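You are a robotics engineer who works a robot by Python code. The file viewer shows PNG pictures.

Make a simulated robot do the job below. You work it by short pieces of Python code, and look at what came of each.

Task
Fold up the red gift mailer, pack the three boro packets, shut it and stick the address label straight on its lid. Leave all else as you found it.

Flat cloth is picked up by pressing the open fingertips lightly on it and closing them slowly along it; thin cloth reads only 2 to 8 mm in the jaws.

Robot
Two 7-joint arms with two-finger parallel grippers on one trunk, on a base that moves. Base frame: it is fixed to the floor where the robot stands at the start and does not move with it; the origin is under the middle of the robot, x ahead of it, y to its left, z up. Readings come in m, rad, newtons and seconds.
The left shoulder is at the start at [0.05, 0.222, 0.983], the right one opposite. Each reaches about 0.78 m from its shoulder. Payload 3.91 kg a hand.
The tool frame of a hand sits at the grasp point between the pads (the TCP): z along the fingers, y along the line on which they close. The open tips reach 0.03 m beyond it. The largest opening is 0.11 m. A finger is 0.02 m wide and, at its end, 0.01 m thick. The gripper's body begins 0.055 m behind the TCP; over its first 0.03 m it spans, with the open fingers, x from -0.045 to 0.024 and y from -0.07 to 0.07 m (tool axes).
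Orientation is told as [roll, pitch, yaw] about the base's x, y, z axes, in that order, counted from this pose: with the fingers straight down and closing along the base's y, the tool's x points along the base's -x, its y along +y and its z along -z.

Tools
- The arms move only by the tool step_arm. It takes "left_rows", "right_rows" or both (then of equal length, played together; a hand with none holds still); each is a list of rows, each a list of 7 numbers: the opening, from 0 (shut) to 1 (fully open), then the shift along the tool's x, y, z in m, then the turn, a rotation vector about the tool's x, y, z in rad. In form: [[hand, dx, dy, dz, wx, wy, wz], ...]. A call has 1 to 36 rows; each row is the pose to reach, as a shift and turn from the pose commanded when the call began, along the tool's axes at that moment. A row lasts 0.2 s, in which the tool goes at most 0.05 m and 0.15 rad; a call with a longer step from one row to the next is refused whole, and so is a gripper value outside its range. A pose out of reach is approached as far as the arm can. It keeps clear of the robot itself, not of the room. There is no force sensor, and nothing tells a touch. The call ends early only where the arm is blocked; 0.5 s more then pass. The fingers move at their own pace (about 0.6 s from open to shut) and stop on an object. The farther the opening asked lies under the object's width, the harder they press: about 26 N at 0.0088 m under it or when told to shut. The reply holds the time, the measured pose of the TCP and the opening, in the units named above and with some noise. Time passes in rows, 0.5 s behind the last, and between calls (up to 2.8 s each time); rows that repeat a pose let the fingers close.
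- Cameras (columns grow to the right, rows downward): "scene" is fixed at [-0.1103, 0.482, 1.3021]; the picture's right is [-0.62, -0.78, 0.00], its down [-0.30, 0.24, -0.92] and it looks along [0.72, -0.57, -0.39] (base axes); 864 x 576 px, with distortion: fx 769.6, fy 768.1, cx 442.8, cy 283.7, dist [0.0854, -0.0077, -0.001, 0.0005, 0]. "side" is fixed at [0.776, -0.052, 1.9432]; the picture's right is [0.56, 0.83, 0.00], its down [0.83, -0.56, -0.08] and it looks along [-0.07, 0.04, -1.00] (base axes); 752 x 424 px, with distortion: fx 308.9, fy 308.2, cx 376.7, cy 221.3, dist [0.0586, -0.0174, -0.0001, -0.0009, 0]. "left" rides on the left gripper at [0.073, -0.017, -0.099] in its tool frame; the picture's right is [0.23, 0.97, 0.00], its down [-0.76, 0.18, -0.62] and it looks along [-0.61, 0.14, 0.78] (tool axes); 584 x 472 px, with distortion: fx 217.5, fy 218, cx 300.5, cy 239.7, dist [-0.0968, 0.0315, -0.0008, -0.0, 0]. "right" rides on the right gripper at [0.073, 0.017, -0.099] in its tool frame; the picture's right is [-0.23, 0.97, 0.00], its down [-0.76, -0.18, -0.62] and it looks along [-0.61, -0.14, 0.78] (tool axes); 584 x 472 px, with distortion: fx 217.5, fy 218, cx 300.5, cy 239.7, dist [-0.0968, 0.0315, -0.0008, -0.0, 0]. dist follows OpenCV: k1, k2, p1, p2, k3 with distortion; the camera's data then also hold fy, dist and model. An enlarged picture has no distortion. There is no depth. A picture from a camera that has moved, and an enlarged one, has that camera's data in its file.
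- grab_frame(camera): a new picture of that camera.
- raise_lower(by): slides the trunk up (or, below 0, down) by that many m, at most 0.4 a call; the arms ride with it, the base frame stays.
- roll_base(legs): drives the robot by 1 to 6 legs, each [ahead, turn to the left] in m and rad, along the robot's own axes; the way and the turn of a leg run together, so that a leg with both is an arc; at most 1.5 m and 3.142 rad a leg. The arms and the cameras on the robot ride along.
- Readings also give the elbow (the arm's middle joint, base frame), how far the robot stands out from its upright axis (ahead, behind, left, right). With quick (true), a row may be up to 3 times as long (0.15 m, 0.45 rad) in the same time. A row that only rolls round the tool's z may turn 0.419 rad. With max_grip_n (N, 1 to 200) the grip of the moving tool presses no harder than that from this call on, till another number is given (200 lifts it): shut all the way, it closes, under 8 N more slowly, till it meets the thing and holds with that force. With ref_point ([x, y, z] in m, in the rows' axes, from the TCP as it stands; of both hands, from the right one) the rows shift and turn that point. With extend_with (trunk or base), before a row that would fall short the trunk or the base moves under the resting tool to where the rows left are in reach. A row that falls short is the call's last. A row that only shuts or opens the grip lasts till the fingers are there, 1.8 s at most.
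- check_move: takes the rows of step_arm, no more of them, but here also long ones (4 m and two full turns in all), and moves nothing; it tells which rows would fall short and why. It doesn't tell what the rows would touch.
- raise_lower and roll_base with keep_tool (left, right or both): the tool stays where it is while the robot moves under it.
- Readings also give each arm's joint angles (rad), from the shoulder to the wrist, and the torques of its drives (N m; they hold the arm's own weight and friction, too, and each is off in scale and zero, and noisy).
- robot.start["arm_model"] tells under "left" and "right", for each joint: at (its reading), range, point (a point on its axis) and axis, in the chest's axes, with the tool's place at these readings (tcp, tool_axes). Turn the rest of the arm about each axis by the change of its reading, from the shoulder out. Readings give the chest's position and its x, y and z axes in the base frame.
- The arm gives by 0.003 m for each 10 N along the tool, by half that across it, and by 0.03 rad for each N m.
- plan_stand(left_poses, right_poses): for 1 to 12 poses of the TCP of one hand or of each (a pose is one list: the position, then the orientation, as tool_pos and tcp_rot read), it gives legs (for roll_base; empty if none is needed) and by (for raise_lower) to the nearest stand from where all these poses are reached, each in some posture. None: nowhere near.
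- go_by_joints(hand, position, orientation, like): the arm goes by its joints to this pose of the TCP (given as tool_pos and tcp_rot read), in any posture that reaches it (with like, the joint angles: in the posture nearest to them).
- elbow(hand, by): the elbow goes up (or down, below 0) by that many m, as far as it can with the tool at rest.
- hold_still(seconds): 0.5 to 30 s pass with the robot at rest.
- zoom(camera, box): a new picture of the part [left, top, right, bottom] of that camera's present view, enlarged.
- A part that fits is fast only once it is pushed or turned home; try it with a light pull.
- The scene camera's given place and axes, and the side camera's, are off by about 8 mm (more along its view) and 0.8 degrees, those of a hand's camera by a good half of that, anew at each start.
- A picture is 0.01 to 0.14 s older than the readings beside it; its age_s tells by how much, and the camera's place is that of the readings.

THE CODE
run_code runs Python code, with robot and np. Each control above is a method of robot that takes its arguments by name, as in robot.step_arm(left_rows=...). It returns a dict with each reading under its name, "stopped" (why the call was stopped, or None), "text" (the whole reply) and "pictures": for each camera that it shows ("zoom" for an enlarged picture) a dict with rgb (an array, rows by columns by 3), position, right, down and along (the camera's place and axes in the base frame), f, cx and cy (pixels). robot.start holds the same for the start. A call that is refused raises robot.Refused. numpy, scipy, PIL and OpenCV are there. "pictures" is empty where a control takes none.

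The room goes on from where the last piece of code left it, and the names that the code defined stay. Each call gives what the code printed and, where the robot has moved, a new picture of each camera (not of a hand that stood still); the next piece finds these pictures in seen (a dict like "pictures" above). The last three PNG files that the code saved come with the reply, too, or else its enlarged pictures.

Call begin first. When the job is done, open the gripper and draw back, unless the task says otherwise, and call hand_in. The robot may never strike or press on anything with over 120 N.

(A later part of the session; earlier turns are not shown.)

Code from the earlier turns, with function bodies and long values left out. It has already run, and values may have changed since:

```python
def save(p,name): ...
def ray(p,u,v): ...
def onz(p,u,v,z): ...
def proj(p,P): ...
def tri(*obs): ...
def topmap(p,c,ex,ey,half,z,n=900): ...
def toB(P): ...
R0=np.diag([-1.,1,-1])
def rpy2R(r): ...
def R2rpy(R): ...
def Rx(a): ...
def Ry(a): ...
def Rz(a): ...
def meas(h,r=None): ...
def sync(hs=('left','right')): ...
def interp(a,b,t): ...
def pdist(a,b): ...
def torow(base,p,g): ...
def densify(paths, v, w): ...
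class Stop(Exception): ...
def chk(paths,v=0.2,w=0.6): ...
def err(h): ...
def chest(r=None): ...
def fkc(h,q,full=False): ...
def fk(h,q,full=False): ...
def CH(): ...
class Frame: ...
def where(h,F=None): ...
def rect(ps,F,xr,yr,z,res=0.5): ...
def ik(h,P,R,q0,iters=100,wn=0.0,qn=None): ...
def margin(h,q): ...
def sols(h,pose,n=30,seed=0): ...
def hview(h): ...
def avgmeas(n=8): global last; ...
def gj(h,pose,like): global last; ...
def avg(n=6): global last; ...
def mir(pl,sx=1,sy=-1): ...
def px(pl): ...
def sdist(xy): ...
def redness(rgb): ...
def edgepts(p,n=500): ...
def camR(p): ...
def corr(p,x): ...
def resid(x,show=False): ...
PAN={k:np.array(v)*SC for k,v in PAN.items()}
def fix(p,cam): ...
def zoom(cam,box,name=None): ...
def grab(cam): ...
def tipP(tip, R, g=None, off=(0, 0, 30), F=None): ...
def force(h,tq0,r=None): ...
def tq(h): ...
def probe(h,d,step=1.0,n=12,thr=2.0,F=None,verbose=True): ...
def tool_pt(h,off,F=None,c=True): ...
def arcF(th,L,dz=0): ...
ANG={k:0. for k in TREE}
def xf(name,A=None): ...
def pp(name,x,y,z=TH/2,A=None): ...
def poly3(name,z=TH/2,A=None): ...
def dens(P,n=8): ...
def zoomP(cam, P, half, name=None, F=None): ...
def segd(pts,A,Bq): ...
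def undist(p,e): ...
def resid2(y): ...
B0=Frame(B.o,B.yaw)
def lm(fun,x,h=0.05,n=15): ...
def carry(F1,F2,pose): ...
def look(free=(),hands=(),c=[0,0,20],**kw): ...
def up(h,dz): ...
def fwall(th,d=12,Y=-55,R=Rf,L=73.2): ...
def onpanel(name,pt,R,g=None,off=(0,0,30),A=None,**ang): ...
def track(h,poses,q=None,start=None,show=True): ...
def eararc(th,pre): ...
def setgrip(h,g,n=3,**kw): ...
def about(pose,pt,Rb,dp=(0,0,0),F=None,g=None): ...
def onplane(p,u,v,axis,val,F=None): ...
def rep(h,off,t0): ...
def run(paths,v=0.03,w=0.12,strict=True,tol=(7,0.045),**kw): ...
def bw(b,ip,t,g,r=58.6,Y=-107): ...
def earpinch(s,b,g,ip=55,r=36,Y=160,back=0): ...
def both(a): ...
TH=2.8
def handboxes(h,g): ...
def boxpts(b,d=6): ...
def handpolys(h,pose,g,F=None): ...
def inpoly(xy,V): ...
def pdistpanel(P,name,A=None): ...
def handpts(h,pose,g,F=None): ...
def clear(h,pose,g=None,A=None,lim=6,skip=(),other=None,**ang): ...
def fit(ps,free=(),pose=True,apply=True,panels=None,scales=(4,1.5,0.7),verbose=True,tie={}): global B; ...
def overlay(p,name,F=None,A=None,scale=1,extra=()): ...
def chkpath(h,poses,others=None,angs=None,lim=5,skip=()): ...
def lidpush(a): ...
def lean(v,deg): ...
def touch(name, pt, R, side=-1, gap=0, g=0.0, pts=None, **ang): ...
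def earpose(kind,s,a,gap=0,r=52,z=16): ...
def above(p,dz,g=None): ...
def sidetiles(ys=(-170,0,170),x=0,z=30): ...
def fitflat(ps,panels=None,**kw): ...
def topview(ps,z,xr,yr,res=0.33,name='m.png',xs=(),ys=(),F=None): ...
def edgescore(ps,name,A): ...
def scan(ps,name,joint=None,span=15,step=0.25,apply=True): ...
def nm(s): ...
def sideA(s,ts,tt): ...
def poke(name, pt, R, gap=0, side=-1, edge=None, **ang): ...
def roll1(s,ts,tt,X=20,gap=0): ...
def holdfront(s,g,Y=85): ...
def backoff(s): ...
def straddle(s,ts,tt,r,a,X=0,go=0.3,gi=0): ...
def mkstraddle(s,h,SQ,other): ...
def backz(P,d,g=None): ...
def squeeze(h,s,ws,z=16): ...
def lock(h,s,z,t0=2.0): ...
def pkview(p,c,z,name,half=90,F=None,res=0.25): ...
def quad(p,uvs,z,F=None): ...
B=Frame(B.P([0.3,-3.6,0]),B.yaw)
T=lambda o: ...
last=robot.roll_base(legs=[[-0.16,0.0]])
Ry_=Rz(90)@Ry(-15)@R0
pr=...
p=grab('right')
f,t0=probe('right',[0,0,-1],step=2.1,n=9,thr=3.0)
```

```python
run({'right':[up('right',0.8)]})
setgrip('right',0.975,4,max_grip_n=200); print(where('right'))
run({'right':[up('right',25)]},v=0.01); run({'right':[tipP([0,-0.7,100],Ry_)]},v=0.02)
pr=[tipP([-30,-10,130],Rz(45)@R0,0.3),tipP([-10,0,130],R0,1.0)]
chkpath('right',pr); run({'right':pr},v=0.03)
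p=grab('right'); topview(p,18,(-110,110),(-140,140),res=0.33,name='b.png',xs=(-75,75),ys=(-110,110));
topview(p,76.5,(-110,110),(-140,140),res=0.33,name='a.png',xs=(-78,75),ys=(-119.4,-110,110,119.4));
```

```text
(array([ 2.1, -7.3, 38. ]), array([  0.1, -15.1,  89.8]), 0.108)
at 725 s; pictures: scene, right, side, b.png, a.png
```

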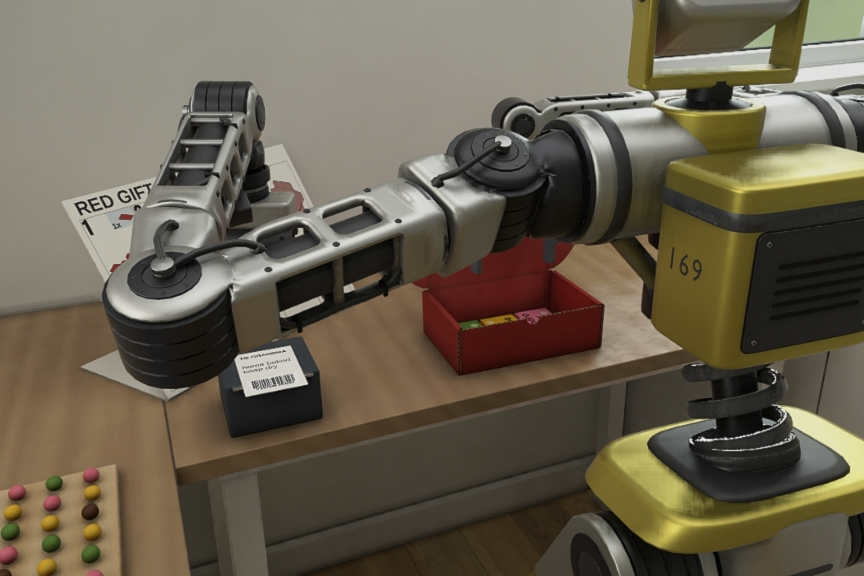

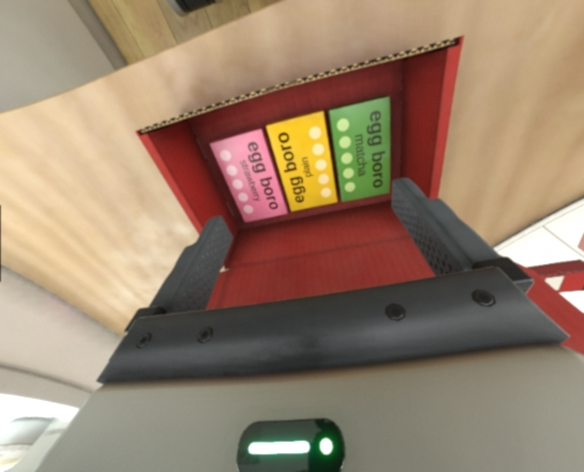

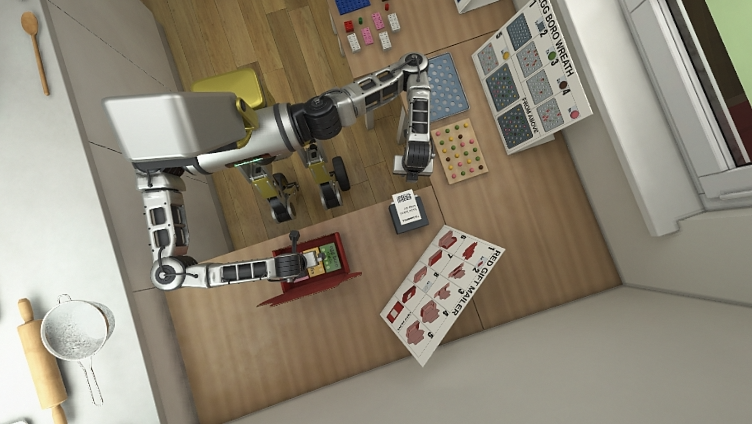

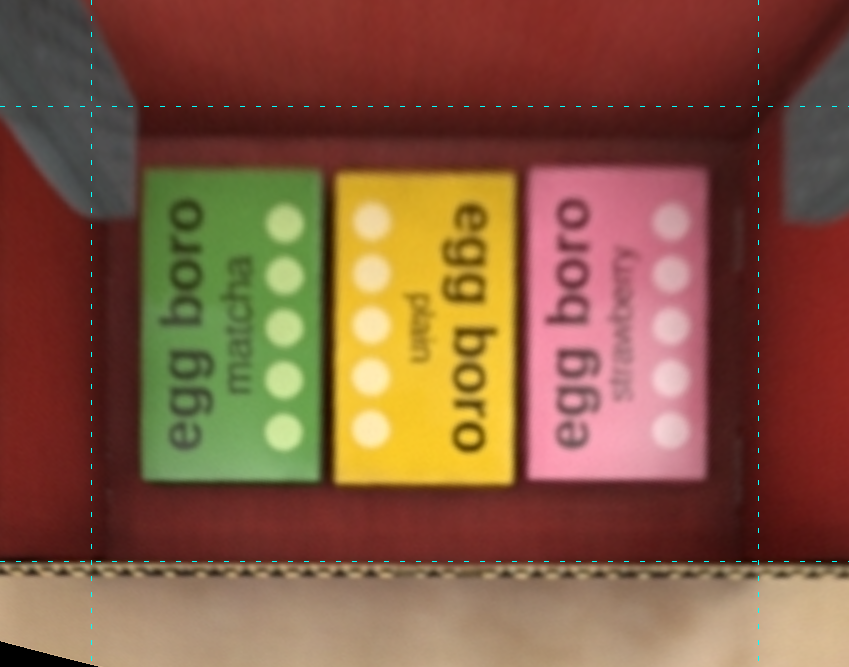

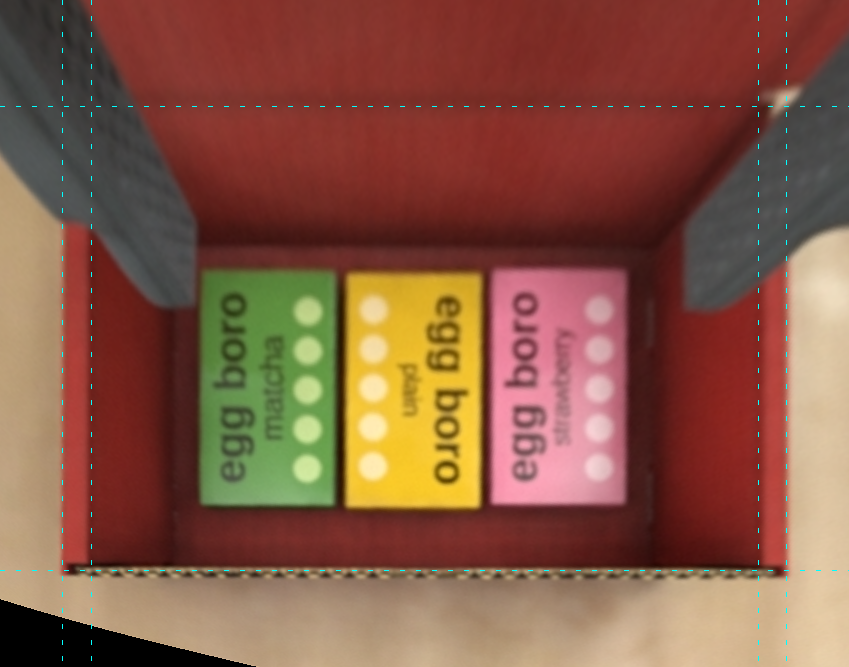

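```python
CL=PAN['lid'][0,0]; CF=PAN['lid'][1,1]; CT=PAN['lid'][2,0]
def flapgrip(sg,g,s=105,d=35,tilt=15,**ang):
    t=np.radians(tilt); z=np.array([-np.cos(t),-np.sin(t)*sg,0]); x=np.array([-np.sin(t),np.cos(t)*sg,0]); R=np.c_[x,np.cross(z,x),z]
    return onpanel('flapL' if sg>0 else 'flapR',[CL+s,sg*(CF+d),TH/2],R,g,**ang)
HS={'left':1,'right':-1}
seqA=[dict(flapL=a,flapR=a,lid=ANG['lid']) for a in (0,20,40,60,80,95)]+[dict(flapL=95,flapR=95,lid=l) for l in (15,30,45,62)]
for h,sg in HS.items():
    P=[flapgrip(sg,0.03,**a) for a in seqA]
    O=[flapgrip(-sg,0.03,**a) for a in seqA]
    for p_,o_,a in zip(P,O,seqA): print(a,B.inv(p_[0]).round(0),[c for c in clear(h,p_,other=o_,**a) if not c[1] in('flapL','flapR') or not c[0][:3] in('tip','fin')])
    track(h,[backz(P[0],60)]+P+[backz(P[-1],60)])
```

```text
{'flapL': 0, 'flapR': 0, 'lid': np.float64(-1.2141445886567717)} [ 87. 150. 209.] []
{'flapL': 20, 'flapR': 20, 'lid': np.float64(-1.2141445886567717)} [ 72. 147. 210.] []
{'flapL': 40, 'flapR': 40, 'lid': np.float64(-1.2141445886567717)} [ 59. 140. 210.] []
{'flapL': 60, 'flapR': 60, 'lid': np.float64(-1.2141445886567717)} [ 50. 128. 211.] []
{'flapL': 80, 'flapR': 80, 'lid': np.float64(-1.2141445886567717)} [ 45. 114. 211.] []
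{'flapL': 95, 'flapR': 95, 'lid': np.float64(-1.2141445886567717)} [ 44. 103. 211.] []
{'flapL': 95, 'flapR': 95, 'lid': 15} [  8. 103. 196.] []
{'flapL': 95, 'flapR': 95, 'lid': 30} [-21. 103. 173.] []
{'flapL': 95, 'flapR': 95, 'lid': 45} [-43. 103. 144.] []
{'flapL': 95, 'flapR': 95, 'lid': 62} [-58. 103. 105.] []
True [ 1.87  0.71 -1.76  1.39  2.03 -1.5  -0.89] m 0.51 elbow [-136.  379.  431.]
True [ 1.78  0.7  -1.8   1.45  1.98 -1.37 -0.86] m 0.64 elbow [-129.  377.  410.]
True [ 1.84  0.76 -1.85  1.62  1.91 -1.27 -0.42] m 0.71 elbow [-143.  391.  419.]
True [ 1.9   0.77 -1.91  1.75  1.82 -1.2   0.05] m 0.65 elbow [-149.  394.  432.]
True [ 1.96  0.73 -1.96  1.83  1.74 -1.18  0.53] m 0.6 elbow [-146.  386.  446.]
True [ 2.    0.65 -2.    1.86  1.69 -1.21  0.98] m 0.57 elbow [-136.  366.  460.]
True [ 2.02  0.57 -2.02  1.83  1.69 -1.24  1.29] m 0.55 elbow [-127.  345.  468.]
True [ 2.09  0.61 -2.13  2.19  1.25 -1.15  1.74] m 0.32 elbow [-140.  357.  479.]
True [ 2.01  0.55 -2.23  2.42  0.76 -1.31  2.17] m 0.1 elbow [-124.  343.  465.]
True [ 1.81  0.4  -2.39  2.49  0.32 -1.67  2.47] m 0.03 elbow [-91. 303. 415.]
True [ 1.05  0.63 -2.09  2.34 -0.54 -1.88  1.97] m 0.13 elbow [-153.  363.  231.]
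True [ 0.71  0.68 -1.92  2.47 -0.85 -1.93  1.7 ] m 0.04 elbow [-213.  373.  174.]
{'flapL': 0, 'flapR': 0, 'lid': np.float64(-1.2141445886567717)} [  87. -150.  209.] []
{'flapL': 20, 'flapR': 20, 'lid': np.float64(-1.2141445886567717)} [  72. -147.  210.] []
{'flapL': 40, 'flapR': 40, 'lid': np.float64(-1.2141445886567717)} [  59. -140.  210.] []
{'flapL': 60, 'flapR': 60, 'lid': np.float64(-1.2141445886567717)} [  50. -128.  211.] []
{'flapL': 80, 'flapR': 80, 'lid': np.float64(-1.2141445886567717)} [  45. -114.  211.] []
{'flapL': 95, 'flapR': 95, 'lid': np.float64(-1.2141445886567717)} [  44. -103.  211.] []
{'flapL': 95, 'flapR': 95, 'lid': 15} [   8. -103.  196.] []
{'flapL': 95, 'flapR': 95, 'lid': 30} [ -21. -103.  173.] []
{'flapL': 95, 'flapR': 95, 'lid': 45} [ -43. -103.  144.] []
{'flapL': 95, 'flapR': 95, 'lid': 62} [ -58. -103.  105.] []
True [ 1.61  0.59 -1.34  1.37  1.78 -1.67 -0.75] m 0.33 elbow [-114. -394.  379.]
True [ 1.51  0.59 -1.39  1.42  1.72 -1.56 -0.73] m 0.45 elbow [-113. -393.  352.]
True [ 1.52  0.65 -1.41  1.59  1.66 -1.49 -0.29] m 0.52 elbow [-123. -409.  355.]
True [ 1.55  0.67 -1.44  1.71  1.57 -1.46  0.17] m 0.54 elbow [-125. -413.  360.]
True [ 1.57  0.64 -1.47  1.78  1.49 -1.48  0.62] m 0.52 elbow [-120. -405.  366.]
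True [ 1.6   0.56 -1.49  1.8   1.44 -1.54  1.05] m 0.46 elbow [-109. -386.  372.]
True [ 1.61  0.49 -1.51  1.76  1.42 -1.6   1.34] m 0.41 elbow [ -99. -367.  376.]
True [ 1.6   0.56 -1.6   2.12  1.1  -1.56  1.65] m 0.4 elbow [-109. -386.  372.]
True [ 1.55  0.54 -1.77  2.34  0.69 -1.64  1.91] m 0.18 elbow [-106. -381.  355.]
True [ 1.45  0.45 -2.01  2.4   0.23 -1.83  2.11] m 0.11 elbow [ -98. -356.  321.]
True [ 0.94  0.51 -1.95  2.27 -0.55 -1.89  1.85] m 0.11 elbow [-158. -372.  198.]
True [ 0.6   0.52 -1.8   2.39 -0.87 -1.92  1.57] m 0.08 elbow [-223. -374.  140.]
at 725 s; pictures: none, as the robot has not moved
```

```python
for back in (60,90,110):
  for h,sg in HS.items():
    P=[flapgrip(sg,0.03,d=37,tilt=12,**a) for a in seqA]
    P=[backz(P[0],60)]+P+[backz(P[-1],60)]
    P=[(p[0]+B0.R@np.array([back/1000,0,0]),p[1]) for p in P]
    q=np.array([1.8,0.7,-1.8,1.4,1.9,-1.5,-0.9]); cur=P[0]; out=[]
    for t in P:
        q,ok=track(h,[t],q=q,start=cur,show=False); cur=t; out.append((ok,round(float(margin(h,q).min()),2),round(float(q[3]),2)))
    print(back,h,out,q.round(2))
```

```text
60 left [(True, 0.41, 0.99), (True, 0.53, 1.06), (True, 0.63, 1.26), (True, 0.71, 1.4), (True, 0.65, 1.49), (True, 0.61, 1.52), (True, 0.58, 1.51), (True, 0.46, 1.92), (True, 0.32, 2.19), (True, 0.2, 2.31), (True, 0.09, 2.23), (True, 0.02, 2.41)] [ 1.44  0.43 -2.37  2.41 -0.17 -1.99  2.31]
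60 right [(True, 0.42, 0.95), (True, 0.55, 1.02), (True, 0.65, 1.22), (True, 0.71, 1.36), (True, 0.65, 1.44), (True, 0.6, 1.46), (True, 0.57, 1.43), (True, 0.45, 1.85), (True, 0.33, 2.12), (True, 0.22, 2.24), (True, 0.06, 2.16), (True, 0.02, 2.33)] [ 1.67  0.01 -2.5   2.33  0.27 -1.99  2.73]
90 left [(True, 0.36, 0.69), (True, 0.49, 0.8), (True, 0.6, 1.05), (True, 0.68, 1.22), (True, 0.66, 1.32), (True, 0.61, 1.36), (True, 0.57, 1.34), (True, 0.45, 1.79), (True, 0.33, 2.07), (True, 0.24, 2.21), (True, 0.11, 2.15), (True, 0.11, 2.35)] [ 1.59  0.37 -2.45  2.35 -0.03 -1.87  2.45]
90 right [(True, 0.37, 0.64), (True, 0.49, 0.74), (True, 0.61, 1.0), (True, 0.69, 1.17), (True, 0.66, 1.27), (True, 0.61, 1.29), (True, 0.57, 1.26), (True, 0.44, 1.72), (True, 0.31, 2.0), (True, 0.22, 2.14), (True, 0.07, 2.08), (True, 0.11, 2.27)] [ 1.67  0.11 -2.46  2.27  0.2  -1.88  2.62]
110 left [(True, 0.3, 0.33), (True, 0.44, 0.54), (True, 0.57, 0.88), (True, 0.66, 1.08), (True, 0.67, 1.2), (True, 0.61, 1.24), (True, 0.58, 1.22), (True, 0.45, 1.7), (True, 0.32, 2.0), (True, 0.25, 2.14), (True, 0.13, 2.1), (True, 0.13, 2.3)] [ 1.61  0.39 -2.44  2.3  -0.03 -1.79  2.44]
110 right [(False, 0.1, 0.14), (True, 0.4, 0.44), (True, 0.58, 0.82), (True, 0.67, 1.03), (True, 0.67, 1.13), (True, 0.62, 1.16), (True, 0.58, 1.13), (True, 0.44, 1.63), (True, 0.31, 1.93), (True, 0.22, 2.07), (True, 0.09, 2.03), (True, 0.11, 2.23)] [ 1.69  0.14 -2.45  2.23  0.18 -1.81  2.58]
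at 725 s; pictures: none, as the robot has not moved
```

```python
pr=[B.pose([-30,-150,200],Rz(30)@R0,0.35),B.pose([-10,-260,260],Rz(70)@R0,0.35)]
chkpath('right',pr); run({'right':pr},v=0.04)
last=robot.roll_base(legs=[[-0.07,0.0]]); print(last['stopped'],last['robot x, y, heading']); sync(['left','right'])
print(B0.inv(last['chest position']))
FG=lambda sg,g,**a: flapgrip(sg,g,s=104,d=37,tilt=12,**a)
hov={h:backz(FG(sg,0.35),55) for h,sg in HS.items()}
pl=[B.pose([-100,280,270],Rz(-60)@R0,0.35),hov['left']]; pr=[B.pose([0,-230,270],Rz(80)@R0,0.35),hov['right']]
chkpath('left',pl); chkpath('right',pr); print(chk({'left':pl,'right':pr})); track('left',pl); track('right',pr)
```

```text
None [0.2238, -0.1546, -0.311]
[-522.6636   -4.0372  365.1622]
every row is in reach
True [ 2.04  1.18 -1.81  1.97  1.81 -1.69 -0.26] m 0.32 elbow [-315.  469.  421.]
True [ 1.79  0.45 -1.72  0.92  1.97 -1.6  -1.09] m 0.41 elbow [-165.  313.  421.]
True [ 1.66  0.71 -1.4   1.53  1.64 -1.81 -0.57] m 0.2 elbow [-203. -423.  391.]
True [ 1.63  0.34 -1.36  0.88  1.68 -1.73 -1.  ] m 0.28 elbow [-154. -325.  388.]
at 728 s; pictures: scene, right, left, side
```

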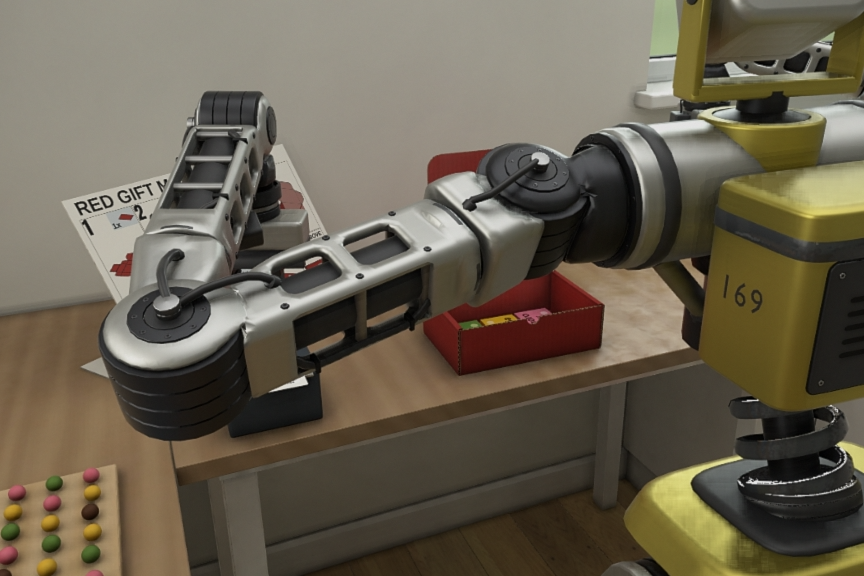

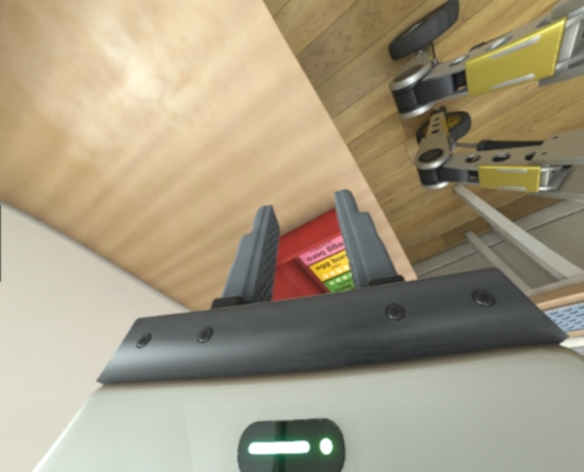

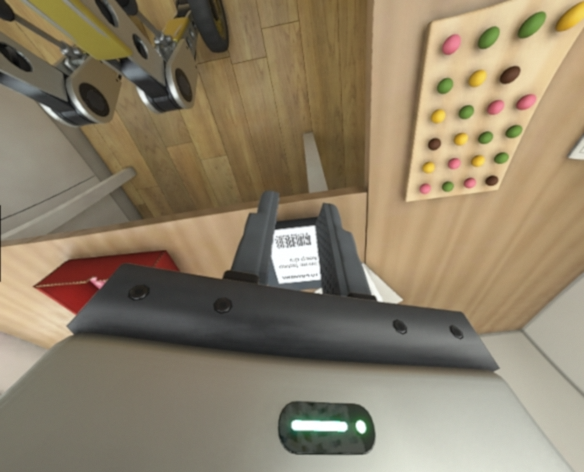

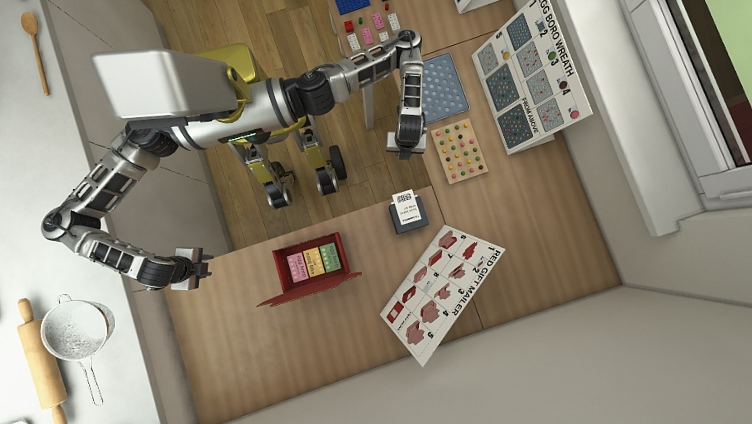

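```python
last=robot.raise_lower(by=0.08); sync(['left','right']); print(last['stopped'],B0.inv(last['chest position']))
chkpath('left',pl); chkpath('right',pr); t=chk({'left':pl,'right':pr}); print(t); assert t.startswith('every')
run({'left':pl,'right':pr},v=0.035)
print(where('left'),where('right'))
pL=grab('left'); pR=grab('right')
overlay(pL,'a.png',scale=2); overlay(pR,'b.png',scale=2)
```

```text
None [-523.384    -3.428   447.2622]
every row is in reach
(array([ 91.8, 162. , 261.7]), array([ -3.4, -12. , -89.5]), 0.0386) (array([  90.5, -160.9,  261.6]), array([  3.2, -11.7,  89.6]), 0.0384)
at 733 s; pictures: scene, right, left, side, a.png, b.png
```

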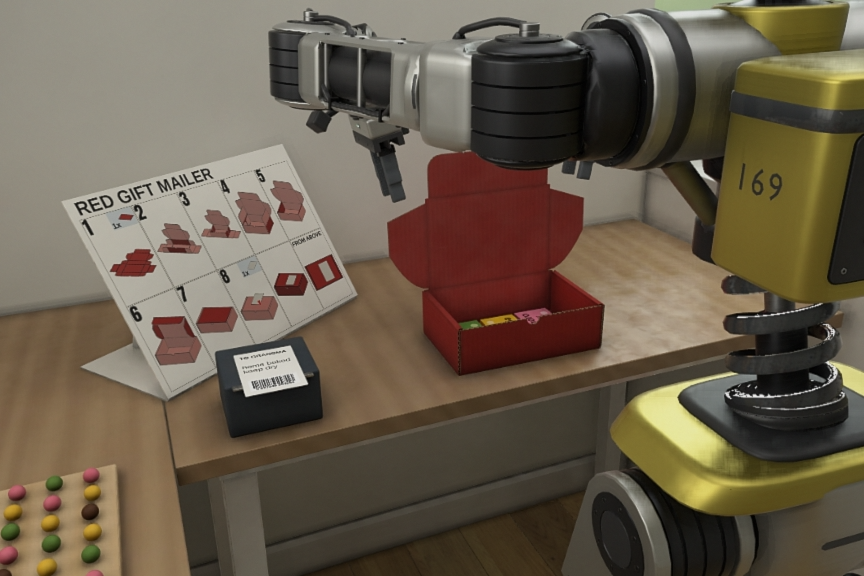

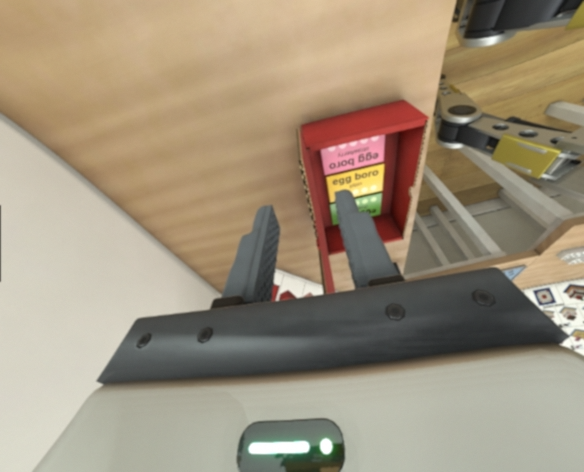

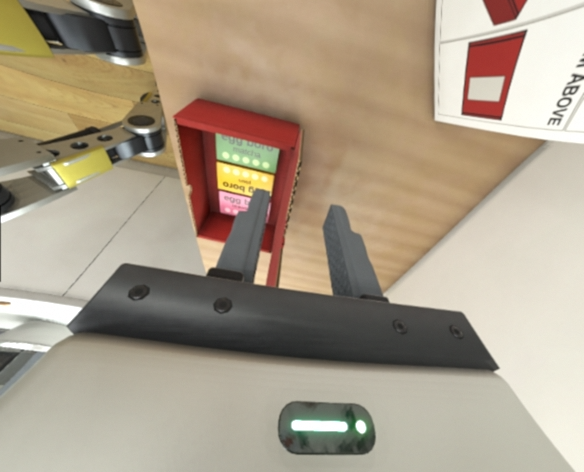

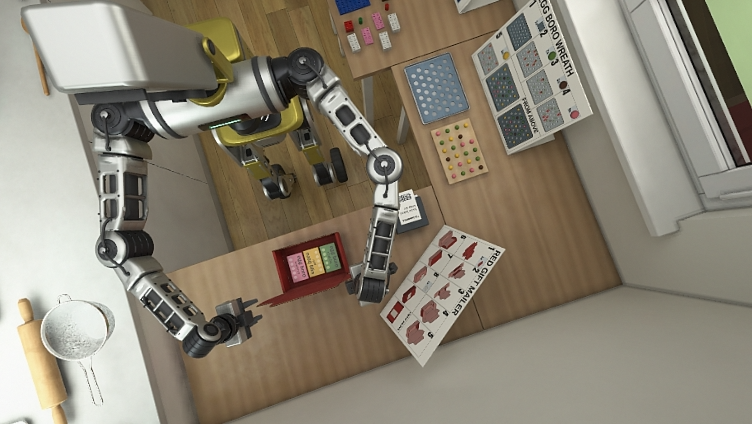

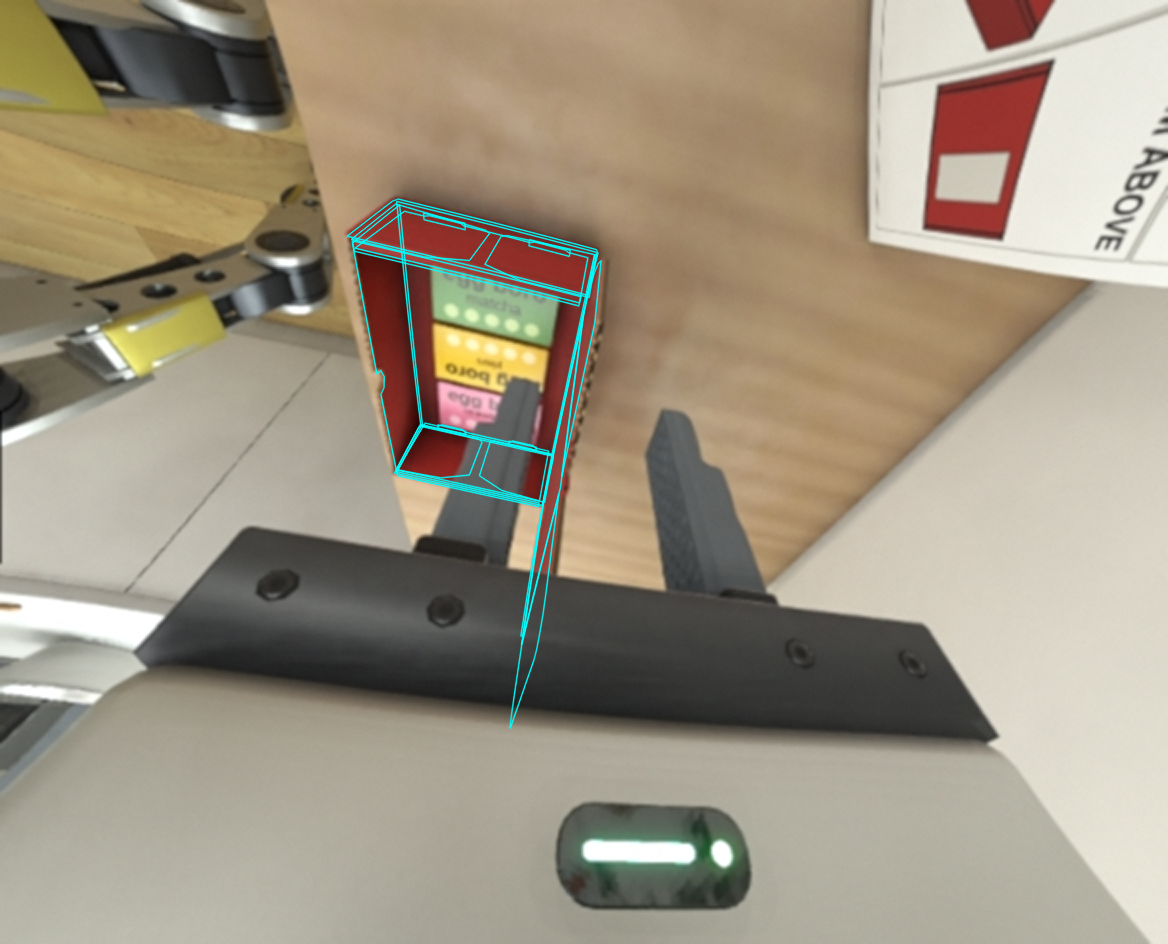

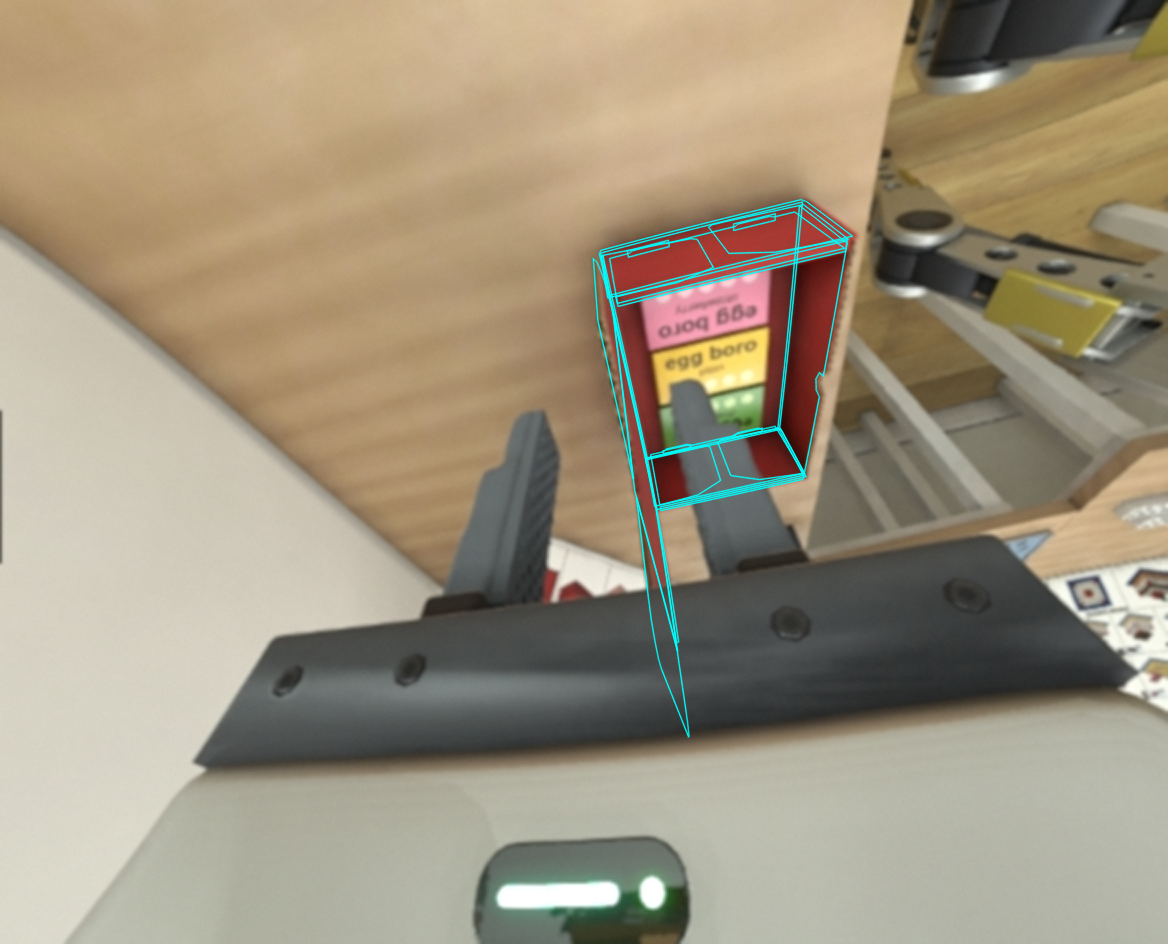

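```python
g0={h:FG(sg,0.35) for h,sg in HS.items()}
run({h:[backz(g0[h],20),g0[h]] for h in HS},v=0.015)
print(where('left'),where('right'))
L0=float(ANG['lid'])
seqF=[dict(flapL=a,flapR=a,lid=L0) for a in np.linspace(0,96,13)[1:]]
seqL=[dict(flapL=96,flapR=96,lid=l) for l in np.linspace(L0,62,10)[1:]]
paths={h:[FG(sg,0.0,**a) for a in seqF+seqL] for h,sg in HS.items()}
for h in HS: paths[h].append(backz(paths[h][-1],45))
print(chk(paths))
for h in HS: track(h,paths[h][2::3]+paths[h][-1:])
zL=zoom('left',[200,130,400,310],'a.png'); zR=zoom('right',[200,130,400,310],'b.png')
```

```text
(array([ 87.8, 150.9, 209. ]), array([ -3.4, -12. , -89.3]), 0.0386) (array([  87.2, -149.6,  209.8]), array([  3.2, -11.7,  89.6]), 0.0384)
every row is in reach
True [ 1.53  0.55 -1.71  1.21  1.73 -1.27 -0.52] m 0.74 elbow [-173.  341.  442.]
True [ 1.57  0.59 -1.77  1.37  1.64 -1.21  0.05] m 0.8 elbow [-178.  349.  452.]
True [ 1.6   0.55 -1.81  1.45  1.55 -1.21  0.61] m 0.75 elbow [-173.  340.  460.]
True [ 1.62  0.46 -1.84  1.43  1.51 -1.27  1.1 ] m 0.73 elbow [-162.  317.  464.]
True [ 1.63  0.59 -2.    1.91  0.92 -1.14  1.67] m 0.57 elbow [-179.  352.  464.]
True [ 1.44  0.58 -2.14  2.09  0.21 -1.36  2.1 ] m 0.43 elbow [-182.  350.  413.]
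True [ 1.18  0.46 -2.29  1.92 -0.34 -1.63  2.34] m 0.28 elbow [-189.  321.  341.]
True [ 1.16  0.47 -2.31  2.06 -0.38 -1.77  2.31] m 0.23 elbow [-193.  323.  334.]
True [ 1.36  0.44 -1.39  1.17  1.49 -1.42 -0.46] m 0.58 elbow [-169. -353.  400.]
True [ 1.36  0.47 -1.42  1.33  1.39 -1.4   0.1 ] m 0.6 elbow [-173. -362.  400.]
True [ 1.36  0.44 -1.44  1.39  1.3  -1.44  0.62] m 0.57 elbow [-169. -352.  401.]
True [ 1.37  0.35 -1.45  1.36  1.23 -1.51  1.09] m 0.5 elbow [-160. -328.  400.]
True [ 1.3   0.51 -1.59  1.84  0.78 -1.4   1.51] m 0.6 elbow [-182. -372.  383.]
True [ 1.15  0.53 -1.79  2.02  0.15 -1.46  1.84] m 0.49 elbow [-201. -378.  342.]
True [ 0.95  0.45 -1.99  1.86 -0.45 -1.57  2.09] m 0.43 elbow [-221. -357.  290.]
True [ 0.92  0.47 -2.02  1.99 -0.5  -1.71  2.06] m 0.29 elbow [-228. -360.  283.]
at 735 s; pictures: scene, right, left, side, a.png, b.png
```

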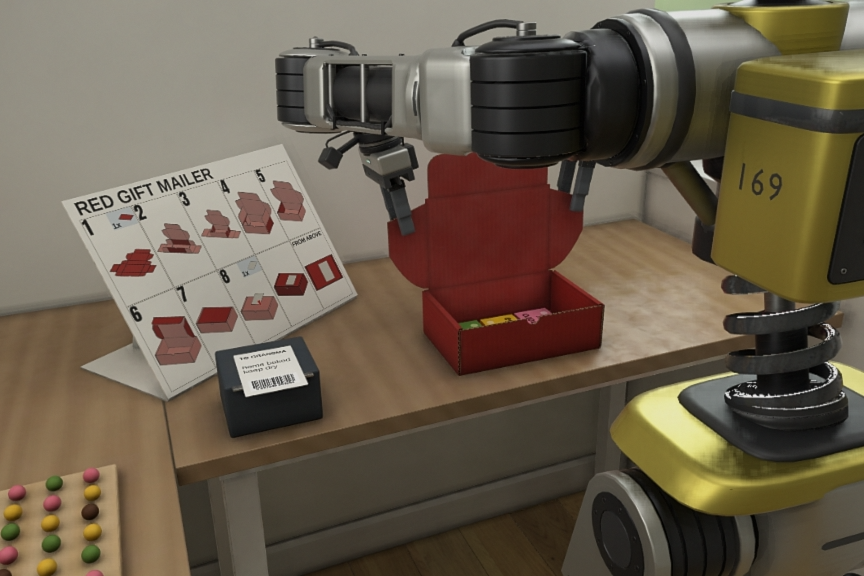

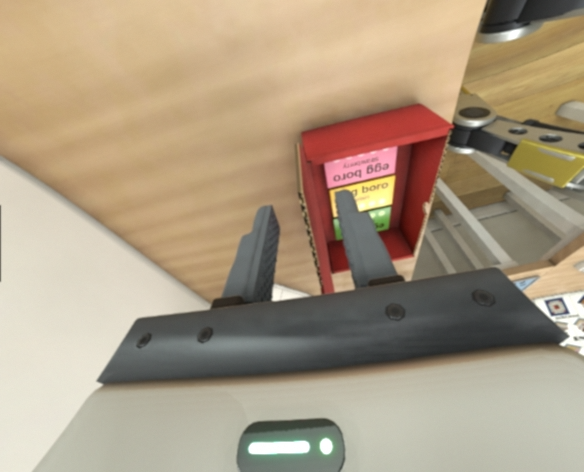

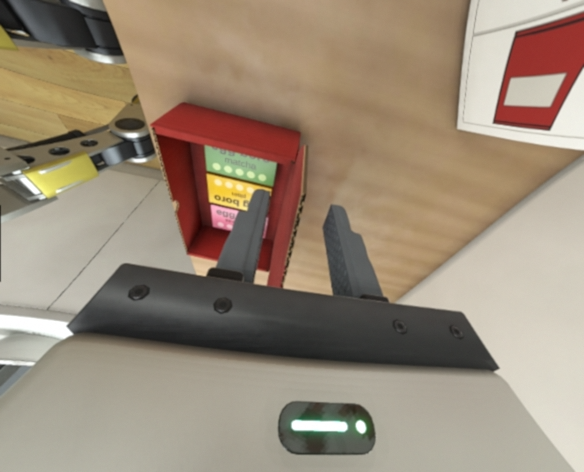

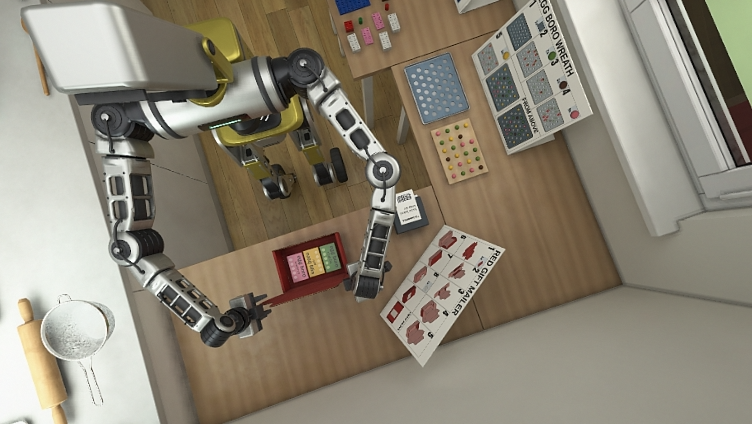

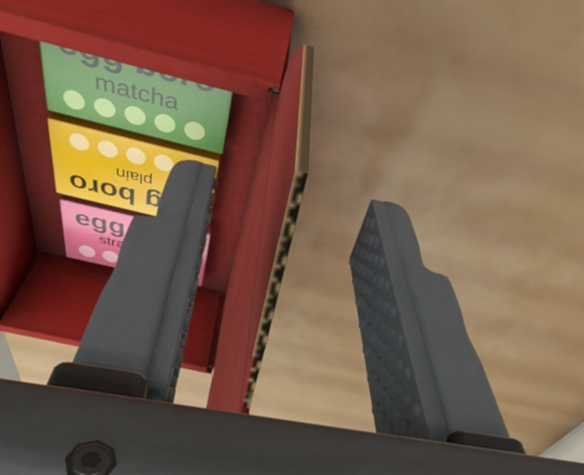

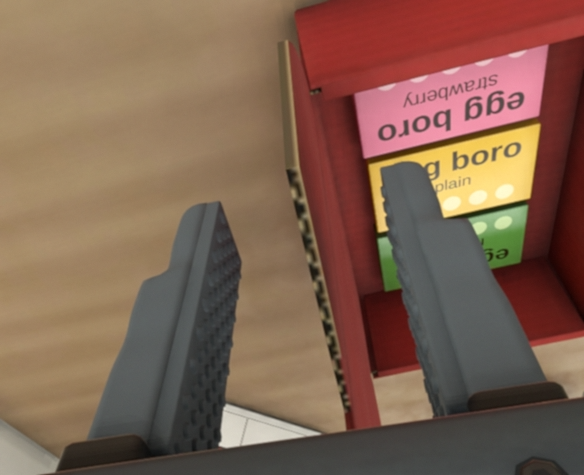

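```python
for z,n,sg,obs in ((zL,'flapL',1,[(302,172),(307,47)]),(zR,'flapR',-1,[(294,169),(284,41)])):
    for x,o in zip((270.05,215.2),obs):
        Pm=pp(n,x,sg*170.77); print(n,proj(z,B.P(Pm))[0].round(0),o,(B.inv(onz(z,*o,B.o[2]+Pm[2]/1000))-Pm).round(1))
run({h:[(g0[h][0],g0[h][1],g) for g in (0.2,0.1,0.0,0.0,0.0)] for h in HS},max_grip_n=200)
print(where('left'),where('right'))
T0={h:tq(h) for h in HS}
run({h:paths[h][:5] for h in HS},v=0.02,w=0.08)
print(where('left'),where('right'),[force(h,T0[h]).round(1) for h in HS])
ANG.update(seqF[4]); overlay(zoomP('scene',[30,0,130],230),'a.png')
```

```text
flapL [297. 169.] (302, 172) [ 1.1 -0.4  0. ]
flapL [304.  46.] (307, 47) [ 0.8 -0.2  0. ]
flapR [286. 176.] (294, 169) [-1.9 -1.3  0. ]
flapR [279.  50.] (284, 41) [-1.9 -1.9  0. ]
(array([ 87.7, 151.1, 208.7]), array([ -3.4, -12. , -89.3]), 0.0017) (array([  87.1, -149.7,  209.8]), array([  3.2, -11.7,  89.7]), 0.0018)
(array([ 59.7, 142.1, 210.4]), array([ -2.3, -10.2, -49.8]), 0.0022) (array([  56.8, -140.4,  211.3]), array([ 2.3, -9.7, 49.8]), 0.0021) [array([-0.5, -3. ,  2.4]), array([-0.3,  1.3, -1.9])]
at 739 s; pictures: scene, right, left, side, a.png
```

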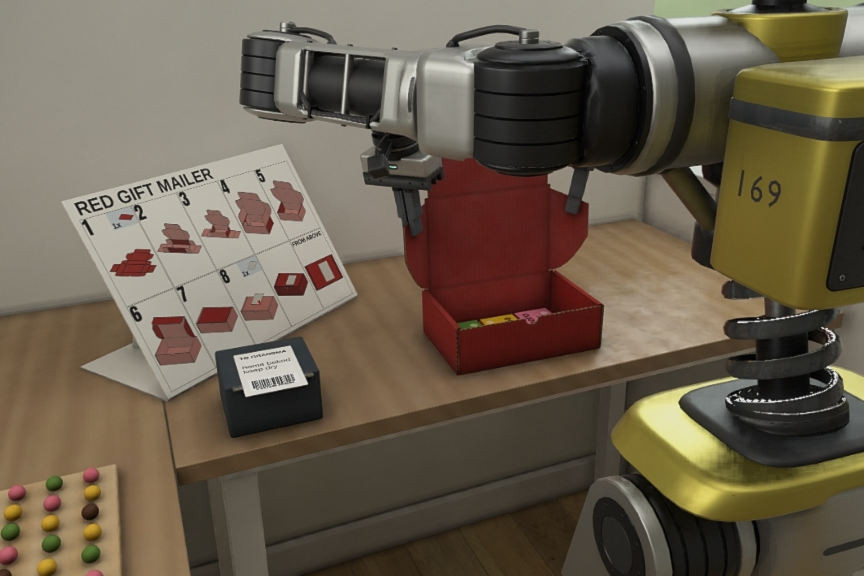

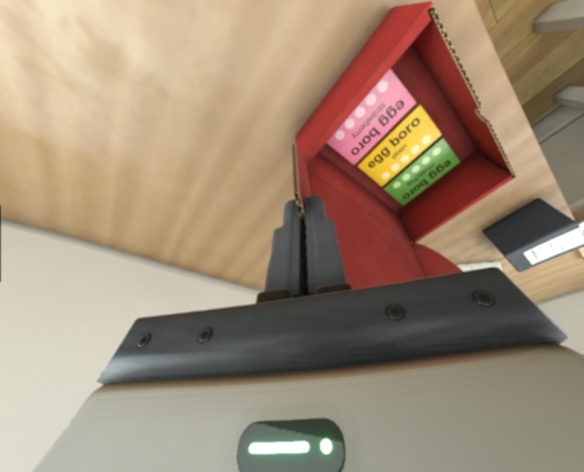

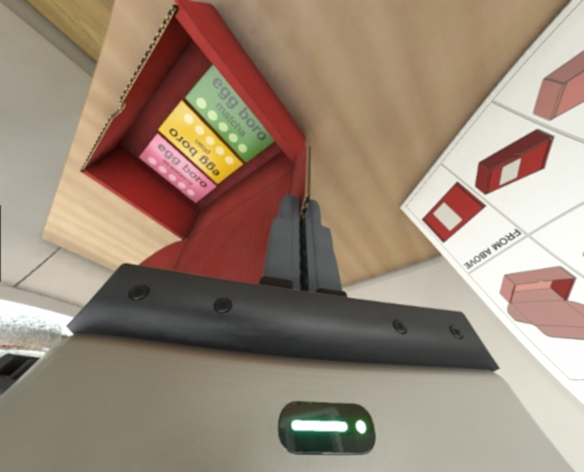

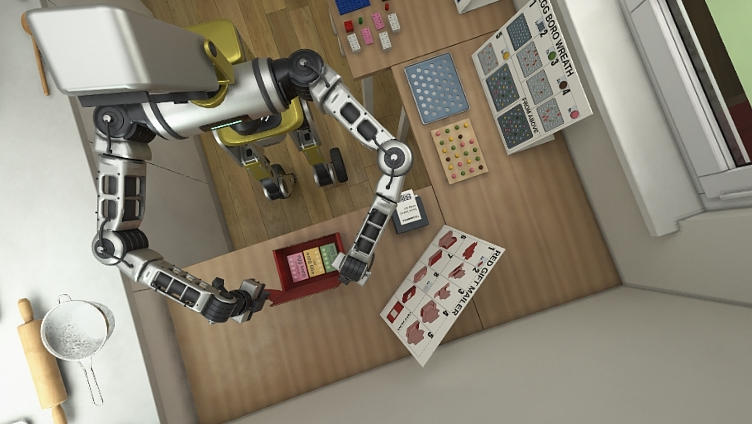

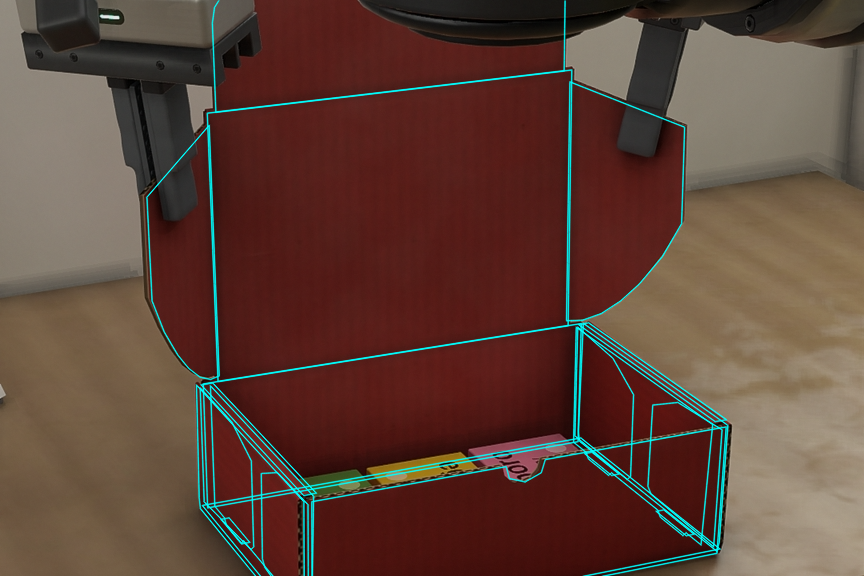

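```python
run({h:paths[h][5:12] for h in HS},v=0.02,w=0.08)
print(where('left'),where('right'),[force(h,T0[h]).round(1) for h in HS])
ANG.update(seqF[-1]); overlay(zoomP('scene',[30,0,130],230),'c.png')
zL=zoom('left',[200,60,440,290],None); zR=zoom('right',[170,60,410,290],None)
overlay(zL,'a.png',scale=1.5); overlay(zR,'b.png',scale=1.5)
```

```text
(array([ 43.6, 102.9, 211.8]), array([ 0.3, -9.1,  5.8]), 0.002) (array([  42.7, -101.5,  212.2]), array([-0.4, -8.8, -5.7]), 0.0019) [array([-1.6, -1.7,  0.5]), array([-1.7,  1.5, -0.5])]
at 742 s; pictures: scene, right, left, side, c.png, a.png, b.png
```

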